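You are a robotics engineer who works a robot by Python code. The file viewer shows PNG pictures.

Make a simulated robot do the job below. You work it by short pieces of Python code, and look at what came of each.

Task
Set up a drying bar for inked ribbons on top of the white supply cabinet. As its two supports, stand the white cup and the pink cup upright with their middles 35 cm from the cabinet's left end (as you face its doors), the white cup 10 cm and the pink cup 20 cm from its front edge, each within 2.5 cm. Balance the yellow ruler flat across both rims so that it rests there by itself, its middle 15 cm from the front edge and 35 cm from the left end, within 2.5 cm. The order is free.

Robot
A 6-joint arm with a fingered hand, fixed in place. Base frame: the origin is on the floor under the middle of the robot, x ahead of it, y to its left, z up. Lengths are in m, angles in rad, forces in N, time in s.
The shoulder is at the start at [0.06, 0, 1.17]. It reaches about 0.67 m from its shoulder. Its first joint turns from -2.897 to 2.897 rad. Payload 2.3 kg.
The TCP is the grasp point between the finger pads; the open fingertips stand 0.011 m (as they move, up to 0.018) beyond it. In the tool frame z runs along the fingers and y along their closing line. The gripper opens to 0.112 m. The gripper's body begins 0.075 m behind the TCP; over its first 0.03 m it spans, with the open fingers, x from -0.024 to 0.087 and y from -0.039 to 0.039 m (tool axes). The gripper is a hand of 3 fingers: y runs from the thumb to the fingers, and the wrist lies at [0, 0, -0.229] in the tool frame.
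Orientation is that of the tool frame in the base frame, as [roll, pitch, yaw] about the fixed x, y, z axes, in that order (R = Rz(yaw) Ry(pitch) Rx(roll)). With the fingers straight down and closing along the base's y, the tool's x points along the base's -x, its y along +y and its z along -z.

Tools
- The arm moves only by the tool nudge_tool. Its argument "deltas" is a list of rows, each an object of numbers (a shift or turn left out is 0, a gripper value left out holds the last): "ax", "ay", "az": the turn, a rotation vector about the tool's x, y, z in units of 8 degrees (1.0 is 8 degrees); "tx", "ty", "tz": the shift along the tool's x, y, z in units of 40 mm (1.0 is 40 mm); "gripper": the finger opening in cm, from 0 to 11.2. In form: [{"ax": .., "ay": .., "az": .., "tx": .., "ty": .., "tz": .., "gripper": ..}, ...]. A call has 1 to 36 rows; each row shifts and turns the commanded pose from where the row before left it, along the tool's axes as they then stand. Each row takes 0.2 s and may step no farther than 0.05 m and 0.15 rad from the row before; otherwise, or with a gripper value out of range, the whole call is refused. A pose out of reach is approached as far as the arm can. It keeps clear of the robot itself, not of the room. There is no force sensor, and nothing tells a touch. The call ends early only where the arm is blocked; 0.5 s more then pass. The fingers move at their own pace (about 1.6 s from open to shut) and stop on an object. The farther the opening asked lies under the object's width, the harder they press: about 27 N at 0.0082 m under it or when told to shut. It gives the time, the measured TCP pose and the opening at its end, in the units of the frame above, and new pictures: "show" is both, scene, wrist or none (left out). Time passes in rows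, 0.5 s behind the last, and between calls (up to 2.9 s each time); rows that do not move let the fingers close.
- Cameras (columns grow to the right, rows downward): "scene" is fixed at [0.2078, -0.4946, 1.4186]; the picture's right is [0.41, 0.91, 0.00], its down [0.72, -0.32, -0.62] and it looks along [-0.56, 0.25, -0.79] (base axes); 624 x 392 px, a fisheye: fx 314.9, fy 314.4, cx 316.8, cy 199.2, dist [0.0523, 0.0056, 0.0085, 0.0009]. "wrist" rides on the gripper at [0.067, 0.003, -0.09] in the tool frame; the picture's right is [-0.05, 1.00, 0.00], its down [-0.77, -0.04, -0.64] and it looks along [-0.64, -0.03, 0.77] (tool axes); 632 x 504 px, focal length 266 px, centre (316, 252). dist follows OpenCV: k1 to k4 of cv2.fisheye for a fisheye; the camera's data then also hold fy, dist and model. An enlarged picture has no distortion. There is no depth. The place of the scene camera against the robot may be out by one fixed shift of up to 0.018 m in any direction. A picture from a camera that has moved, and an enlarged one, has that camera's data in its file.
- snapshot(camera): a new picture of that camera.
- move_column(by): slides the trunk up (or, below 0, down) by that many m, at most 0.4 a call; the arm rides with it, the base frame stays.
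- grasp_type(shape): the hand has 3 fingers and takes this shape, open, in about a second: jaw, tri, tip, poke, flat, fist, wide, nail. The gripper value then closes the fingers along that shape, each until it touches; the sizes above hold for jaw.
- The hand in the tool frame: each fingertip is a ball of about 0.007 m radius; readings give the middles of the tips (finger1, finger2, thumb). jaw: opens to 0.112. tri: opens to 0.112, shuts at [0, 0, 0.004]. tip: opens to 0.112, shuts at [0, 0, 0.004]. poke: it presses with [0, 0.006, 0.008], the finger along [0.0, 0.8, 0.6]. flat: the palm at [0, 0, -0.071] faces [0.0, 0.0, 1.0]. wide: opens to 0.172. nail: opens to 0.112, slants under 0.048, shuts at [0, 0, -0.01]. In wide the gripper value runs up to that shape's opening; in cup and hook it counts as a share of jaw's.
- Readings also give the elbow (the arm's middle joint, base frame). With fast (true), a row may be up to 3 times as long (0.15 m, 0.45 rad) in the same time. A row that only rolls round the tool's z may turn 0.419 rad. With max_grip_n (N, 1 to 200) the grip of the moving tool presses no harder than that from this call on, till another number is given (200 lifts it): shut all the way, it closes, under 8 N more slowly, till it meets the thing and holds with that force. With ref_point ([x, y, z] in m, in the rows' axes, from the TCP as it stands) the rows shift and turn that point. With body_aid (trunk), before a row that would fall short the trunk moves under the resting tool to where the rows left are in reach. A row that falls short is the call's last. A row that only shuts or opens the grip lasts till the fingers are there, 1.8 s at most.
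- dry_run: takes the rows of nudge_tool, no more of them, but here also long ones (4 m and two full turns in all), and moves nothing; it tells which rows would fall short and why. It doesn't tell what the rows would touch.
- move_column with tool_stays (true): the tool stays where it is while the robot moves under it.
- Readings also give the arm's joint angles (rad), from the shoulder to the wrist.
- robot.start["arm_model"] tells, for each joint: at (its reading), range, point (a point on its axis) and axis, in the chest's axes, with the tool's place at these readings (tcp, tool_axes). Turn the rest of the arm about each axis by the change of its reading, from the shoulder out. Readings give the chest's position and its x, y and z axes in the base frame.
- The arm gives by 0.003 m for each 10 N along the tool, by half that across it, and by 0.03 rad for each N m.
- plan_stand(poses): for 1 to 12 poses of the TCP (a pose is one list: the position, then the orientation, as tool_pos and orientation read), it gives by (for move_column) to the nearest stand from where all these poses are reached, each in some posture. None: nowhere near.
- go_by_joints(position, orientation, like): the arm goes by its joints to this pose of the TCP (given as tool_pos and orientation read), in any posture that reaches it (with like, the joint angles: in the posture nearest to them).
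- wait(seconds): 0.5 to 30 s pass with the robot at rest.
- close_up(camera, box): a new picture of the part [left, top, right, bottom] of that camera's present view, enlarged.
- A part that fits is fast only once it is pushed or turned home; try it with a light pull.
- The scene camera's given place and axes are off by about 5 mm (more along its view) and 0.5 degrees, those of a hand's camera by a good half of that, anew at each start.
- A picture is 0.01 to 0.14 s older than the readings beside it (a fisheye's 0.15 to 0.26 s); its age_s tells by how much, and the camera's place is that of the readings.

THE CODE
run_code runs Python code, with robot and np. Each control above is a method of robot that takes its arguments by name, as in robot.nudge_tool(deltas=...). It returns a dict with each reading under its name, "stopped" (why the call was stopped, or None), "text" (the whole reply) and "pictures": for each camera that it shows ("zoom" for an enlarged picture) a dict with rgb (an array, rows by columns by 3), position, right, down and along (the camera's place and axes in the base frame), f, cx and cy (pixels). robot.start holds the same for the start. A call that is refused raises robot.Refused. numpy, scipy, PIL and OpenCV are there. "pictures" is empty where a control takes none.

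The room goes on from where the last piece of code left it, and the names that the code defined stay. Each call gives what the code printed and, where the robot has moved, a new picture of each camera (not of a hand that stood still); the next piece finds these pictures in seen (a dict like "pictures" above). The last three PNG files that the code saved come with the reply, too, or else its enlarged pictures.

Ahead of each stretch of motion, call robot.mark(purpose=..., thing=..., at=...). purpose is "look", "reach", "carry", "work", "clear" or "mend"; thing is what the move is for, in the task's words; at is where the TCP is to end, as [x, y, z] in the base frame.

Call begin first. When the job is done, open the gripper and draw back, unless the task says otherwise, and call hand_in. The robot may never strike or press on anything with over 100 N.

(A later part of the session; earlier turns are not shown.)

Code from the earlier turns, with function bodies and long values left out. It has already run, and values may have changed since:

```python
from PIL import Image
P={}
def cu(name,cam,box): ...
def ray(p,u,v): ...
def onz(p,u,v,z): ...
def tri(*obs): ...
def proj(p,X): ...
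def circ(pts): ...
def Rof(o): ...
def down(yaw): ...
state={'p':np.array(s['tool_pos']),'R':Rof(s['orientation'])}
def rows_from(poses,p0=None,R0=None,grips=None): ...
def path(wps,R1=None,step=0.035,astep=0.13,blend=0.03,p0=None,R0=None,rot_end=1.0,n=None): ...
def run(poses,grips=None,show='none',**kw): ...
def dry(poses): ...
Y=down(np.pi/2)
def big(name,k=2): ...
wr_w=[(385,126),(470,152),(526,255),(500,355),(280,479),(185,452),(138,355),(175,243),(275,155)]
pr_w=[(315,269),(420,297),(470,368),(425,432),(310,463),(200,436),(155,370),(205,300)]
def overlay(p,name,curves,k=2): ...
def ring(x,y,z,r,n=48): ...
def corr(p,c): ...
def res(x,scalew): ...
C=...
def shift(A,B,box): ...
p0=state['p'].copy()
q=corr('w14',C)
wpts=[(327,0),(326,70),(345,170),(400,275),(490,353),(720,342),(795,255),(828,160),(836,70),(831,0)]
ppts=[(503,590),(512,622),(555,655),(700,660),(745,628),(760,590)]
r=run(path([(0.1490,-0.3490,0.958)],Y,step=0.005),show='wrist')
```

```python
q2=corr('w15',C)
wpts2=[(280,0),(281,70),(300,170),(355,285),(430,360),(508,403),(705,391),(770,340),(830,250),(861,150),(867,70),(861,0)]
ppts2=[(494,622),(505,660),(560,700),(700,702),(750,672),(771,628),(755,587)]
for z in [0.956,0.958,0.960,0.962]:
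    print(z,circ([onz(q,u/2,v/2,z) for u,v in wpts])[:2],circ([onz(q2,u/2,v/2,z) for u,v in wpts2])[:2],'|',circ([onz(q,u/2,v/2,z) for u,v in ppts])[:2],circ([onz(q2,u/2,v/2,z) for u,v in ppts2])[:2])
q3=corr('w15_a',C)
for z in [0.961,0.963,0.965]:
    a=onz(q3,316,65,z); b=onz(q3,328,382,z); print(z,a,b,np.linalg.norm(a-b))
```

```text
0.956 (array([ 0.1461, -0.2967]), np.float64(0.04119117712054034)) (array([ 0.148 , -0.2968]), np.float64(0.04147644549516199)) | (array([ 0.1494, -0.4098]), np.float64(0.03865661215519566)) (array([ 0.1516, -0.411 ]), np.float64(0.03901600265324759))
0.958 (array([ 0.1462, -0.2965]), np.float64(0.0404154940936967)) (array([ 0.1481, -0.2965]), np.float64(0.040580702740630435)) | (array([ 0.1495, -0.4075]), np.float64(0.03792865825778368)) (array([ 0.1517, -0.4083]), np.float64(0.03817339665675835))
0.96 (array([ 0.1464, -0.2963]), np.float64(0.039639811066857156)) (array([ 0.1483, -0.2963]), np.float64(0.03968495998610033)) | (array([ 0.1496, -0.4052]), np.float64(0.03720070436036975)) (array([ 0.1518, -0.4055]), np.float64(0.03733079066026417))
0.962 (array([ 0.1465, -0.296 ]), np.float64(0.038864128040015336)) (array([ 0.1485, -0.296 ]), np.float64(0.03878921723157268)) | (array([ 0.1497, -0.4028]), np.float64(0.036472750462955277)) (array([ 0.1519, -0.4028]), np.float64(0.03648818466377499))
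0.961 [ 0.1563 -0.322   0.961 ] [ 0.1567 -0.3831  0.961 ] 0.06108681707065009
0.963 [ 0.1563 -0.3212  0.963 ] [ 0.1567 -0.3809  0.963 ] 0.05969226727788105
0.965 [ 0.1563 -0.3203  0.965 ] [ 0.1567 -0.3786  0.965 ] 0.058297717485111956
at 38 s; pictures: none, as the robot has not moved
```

```python
p=state['p']+[0,0,-0.0012]
r=run([(p,Y),(p,Y)])
robot.mark(purpose='clear',thing='yellow ruler',at=[0.149,-0.30,1.09])
r=run([(p,Y)],[4.6],show='wrist')
P['w16']=r['pictures']['wrist']
cu('w16_a','wrist',[210,150,430,340])
```

```text
t 38.3 pos [0.149, -0.3506, 0.9577] ori [3.137, -0.003, 1.577] gap 0.0285 stopped None err [ 0.     -0.0016  0.0009] [ 0.003  -0.0046  0.0062]
  joints [1.323, 0.81, 0.0, 1.499, -0.257, 0.976, -1.59] chest [-0.0013, 0.0021, 1.1709] tips [[0.0095, 0.0189, -0.01], [-0.0104, 0.0197, -0.01], [-0.0004, -0.0235, -0.0109]]
t 39.8 pos [0.1477, -0.3507, 0.9559] ori [3.139, -0.003, 1.577] gap 0.0473 stopped None err [-0.0013 -0.0017 -0.0009] [ 0.003  -0.0026  0.0062]
  joints [1.323, 0.813, 0.0, 1.501, -0.255, 0.969, -1.587] chest [-0.0012, 0.0015, 1.1708] tips [[0.0102, 0.0284, -0.0092], [-0.0102, 0.0301, -0.0089], [0.0002, -0.031, -0.0097]]
w16_a {'position': array([ 0.1511, -0.2842,  1.0473]), 'right': array([ 0.9991, -0.0412,  0.0019]), 'down': array([-0.0331, -0.7727,  0.6339]), 'along': array([-0.0246, -0.6334, -0.7734]), 'f': 704.5, 'cx': 305.4, 'cy': 270.6, 'age_s': 0.039, 'rgb': (504, 632, 3)}
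at 40 s; pictures: scene, wrist, w16_a.png
```

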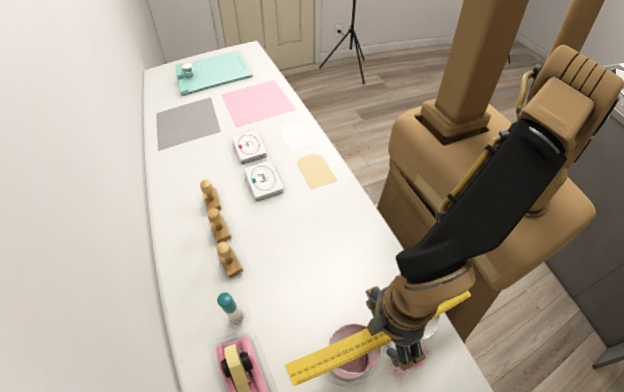

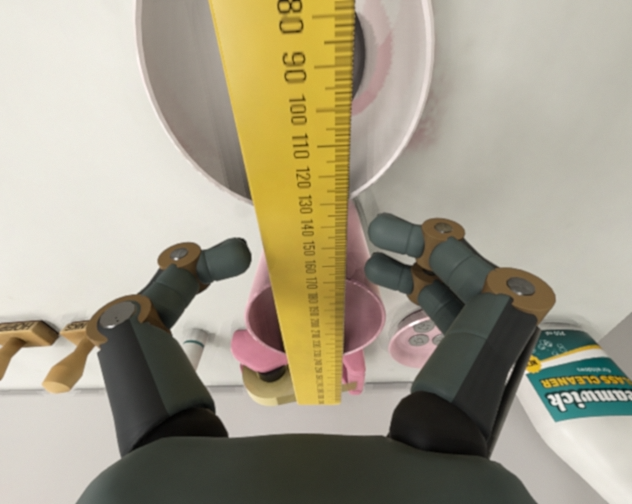

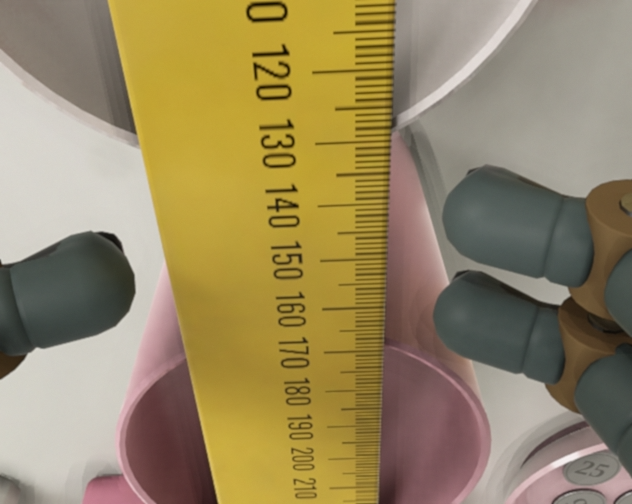

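```python
robot.mark(purpose='clear',thing='yellow ruler',at=[0.24,-0.23,1.11])
ps=path([(0.149,-0.349,1.02),(0.24,-0.23,1.11)],Y,step=0.028,blend=0.025)
g=[11.2 if q_[0][2]>1.0 else None for q_ in ps]
r=run(ps,g,show='both')
P['w17']=r['pictures']['wrist']; big('w17')
cu('s_fin','scene',[280,250,490,392])
```

```text
t 42.3 pos [0.2395, -0.2315, 1.1081] ori [-3.14, -0.004, 1.576] gap 0.1104 stopped None err [-0.0005 -0.0015 -0.0019] [0.004  0.0016 0.0052]
  joints [0.909, 0.251, 0.0, 1.682, -0.41, 1.431, -1.323] chest [-0.0009, 0.0022, 1.1708] tips [[0.0104, 0.0625, 0.0038], [-0.0099, 0.0624, 0.0046], [-0.0003, -0.0633, 0.0033]]
s_fin {'position': array([ 0.2078, -0.4946,  1.4186]), 'right': array([0.4074, 0.9132, 0.    ]), 'down': array([ 0.7183, -0.3204, -0.6175]), 'along': array([-0.564 ,  0.2516, -0.7865]), 'f': 769.9, 'cx': 101.0, 'cy': -42.7, 'age_s': 0.224, 'rgb': (624, 624, 3)}
at 42 s; pictures: scene, wrist, w17.png, s_fin.png
```

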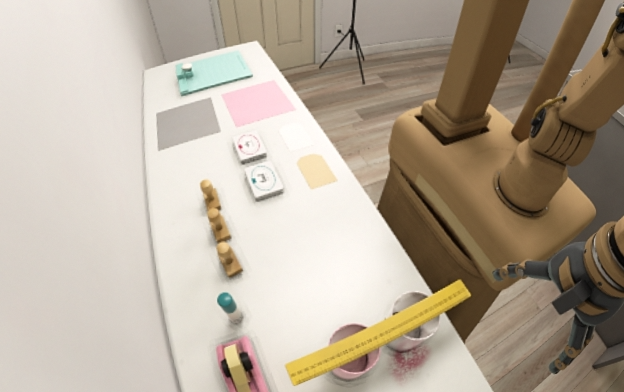

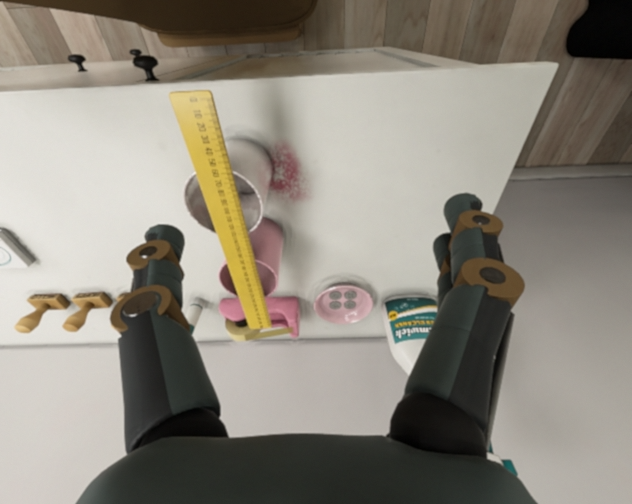

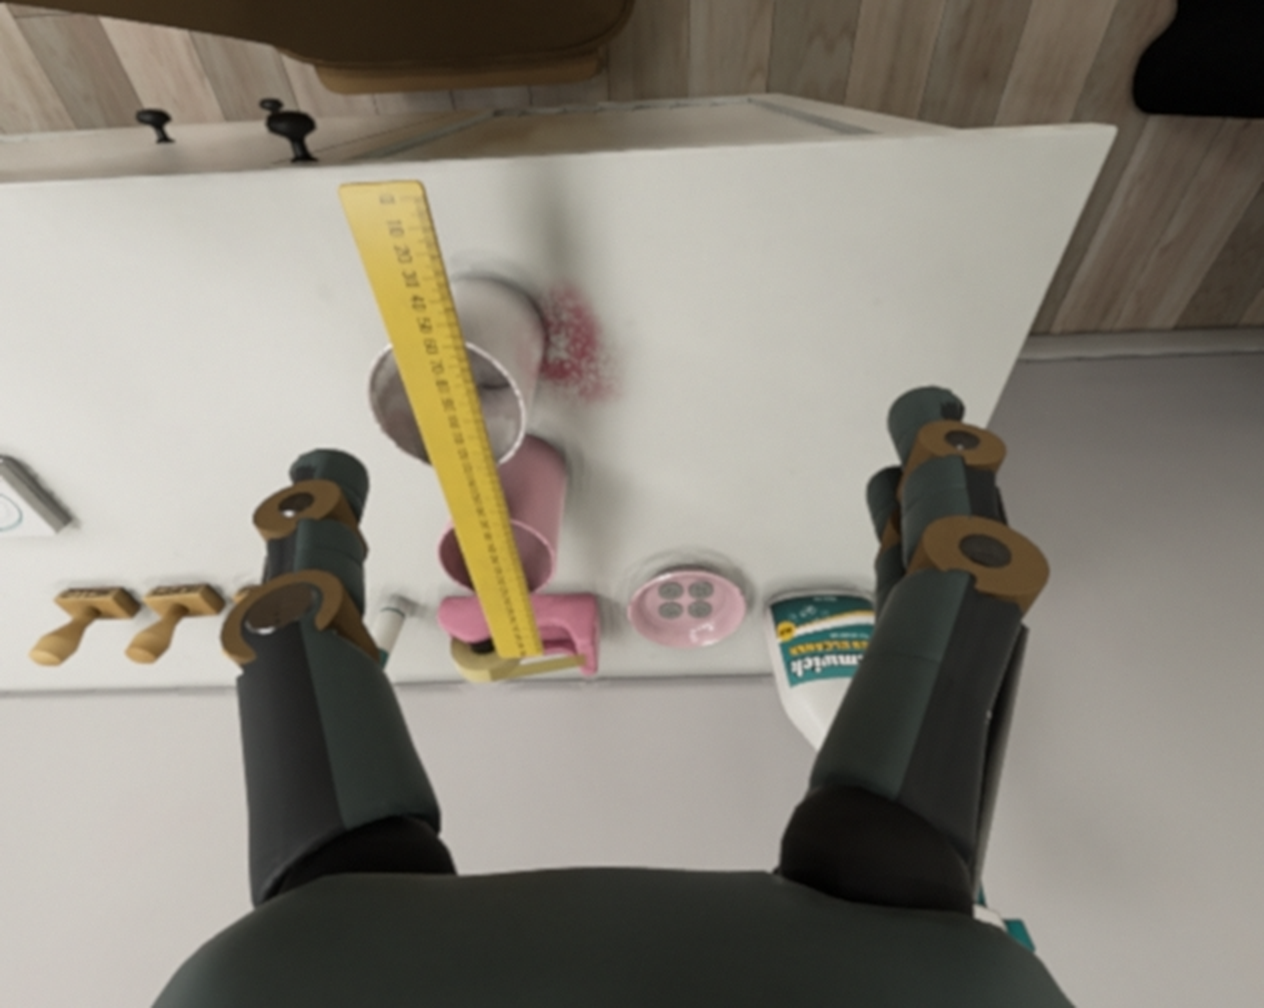

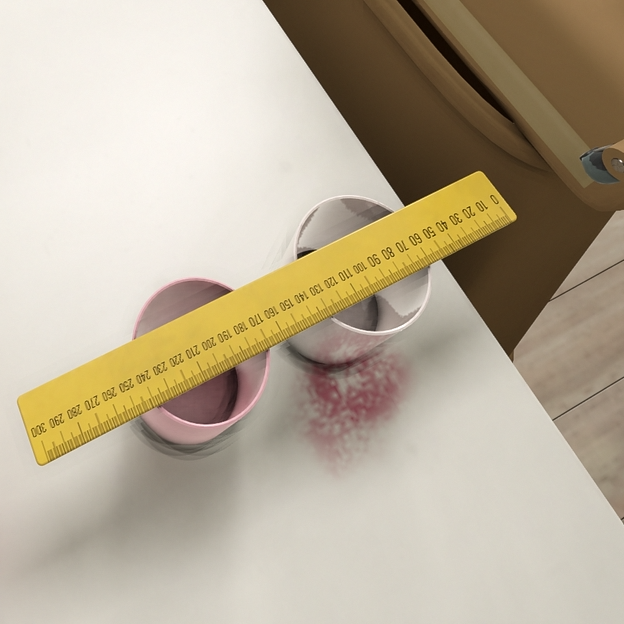

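```python
q=corr('w17',C); o=lambda u,v,z: onz(q,u/2,v/2,z)
cor=o(1116,125,0.86); f2=o(0,183,0.86); e2=o(992,425,0.86); print(cor,f2,e2)
fy=lambda x: np.interp(x,[f2[0],cor[0]],[f2[1],cor[1]])
w=circ([o(u,v,0.96) for u,v in [(369,390),(378,356),(400,446),(428,463),(478,346),(515,384),(526,420),(508,459)]])
pk=circ([o(u,v,0.96) for u,v in [(439,550),(449,526),(452,578),(470,589),(522,521),(548,539),(556,560),(545,584)]])
ru=np.mean([o(u,v,0.962) for u,v in [(338,184),(423,180),(499,657),(544,655)]],0)
for n,c in [('white',w[0]),('pink',pk[0]),('ruler',ru)]: print(n,c,'from left',(cor[0]+e2[0])/2-c[0],'from front',fy(c[0])-c[1])
a=P['scene0']['rgb']; b=robot.snapshot(camera='scene')['pictures']['scene']['rgb']
Image.fromarray(np.hstack([a,((a.astype(int)+b)//2).astype(np.uint8)])).save('cmp.png')
```

```text
[ 0.4979 -0.197   0.86  ] [-0.1057 -0.2003  0.86  ] [ 0.5042 -0.3779  0.86  ]
white [ 0.1485 -0.295 ] from left 0.3525325496363634 from front 0.09606573640916119
pink [ 0.1518 -0.4032] from left 0.3492420111351354 from front 0.20435527624852115
ruler [ 0.149  -0.3505  0.962 ] from left 0.3520582821274587 from front 0.1515815830089069
at 42 s; pictures: cmp.png
```

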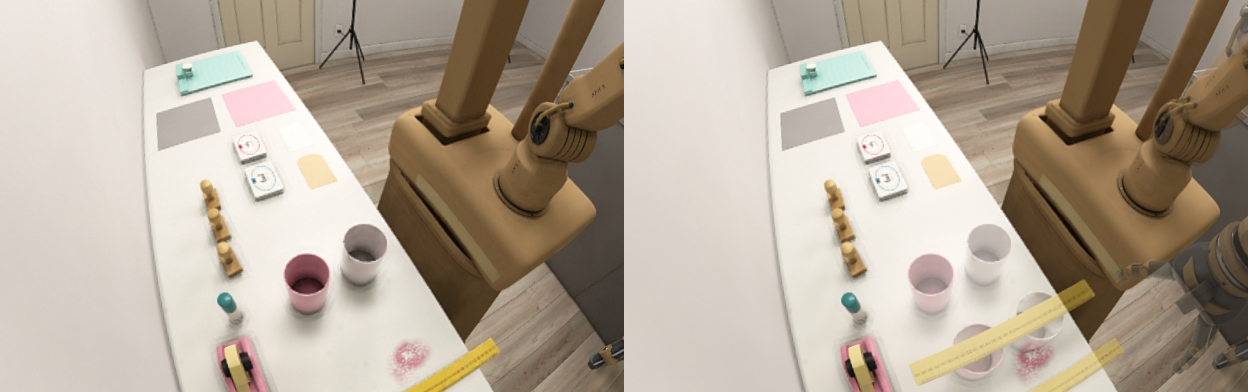

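Request:
hand_in()

```text
Handed in.
```

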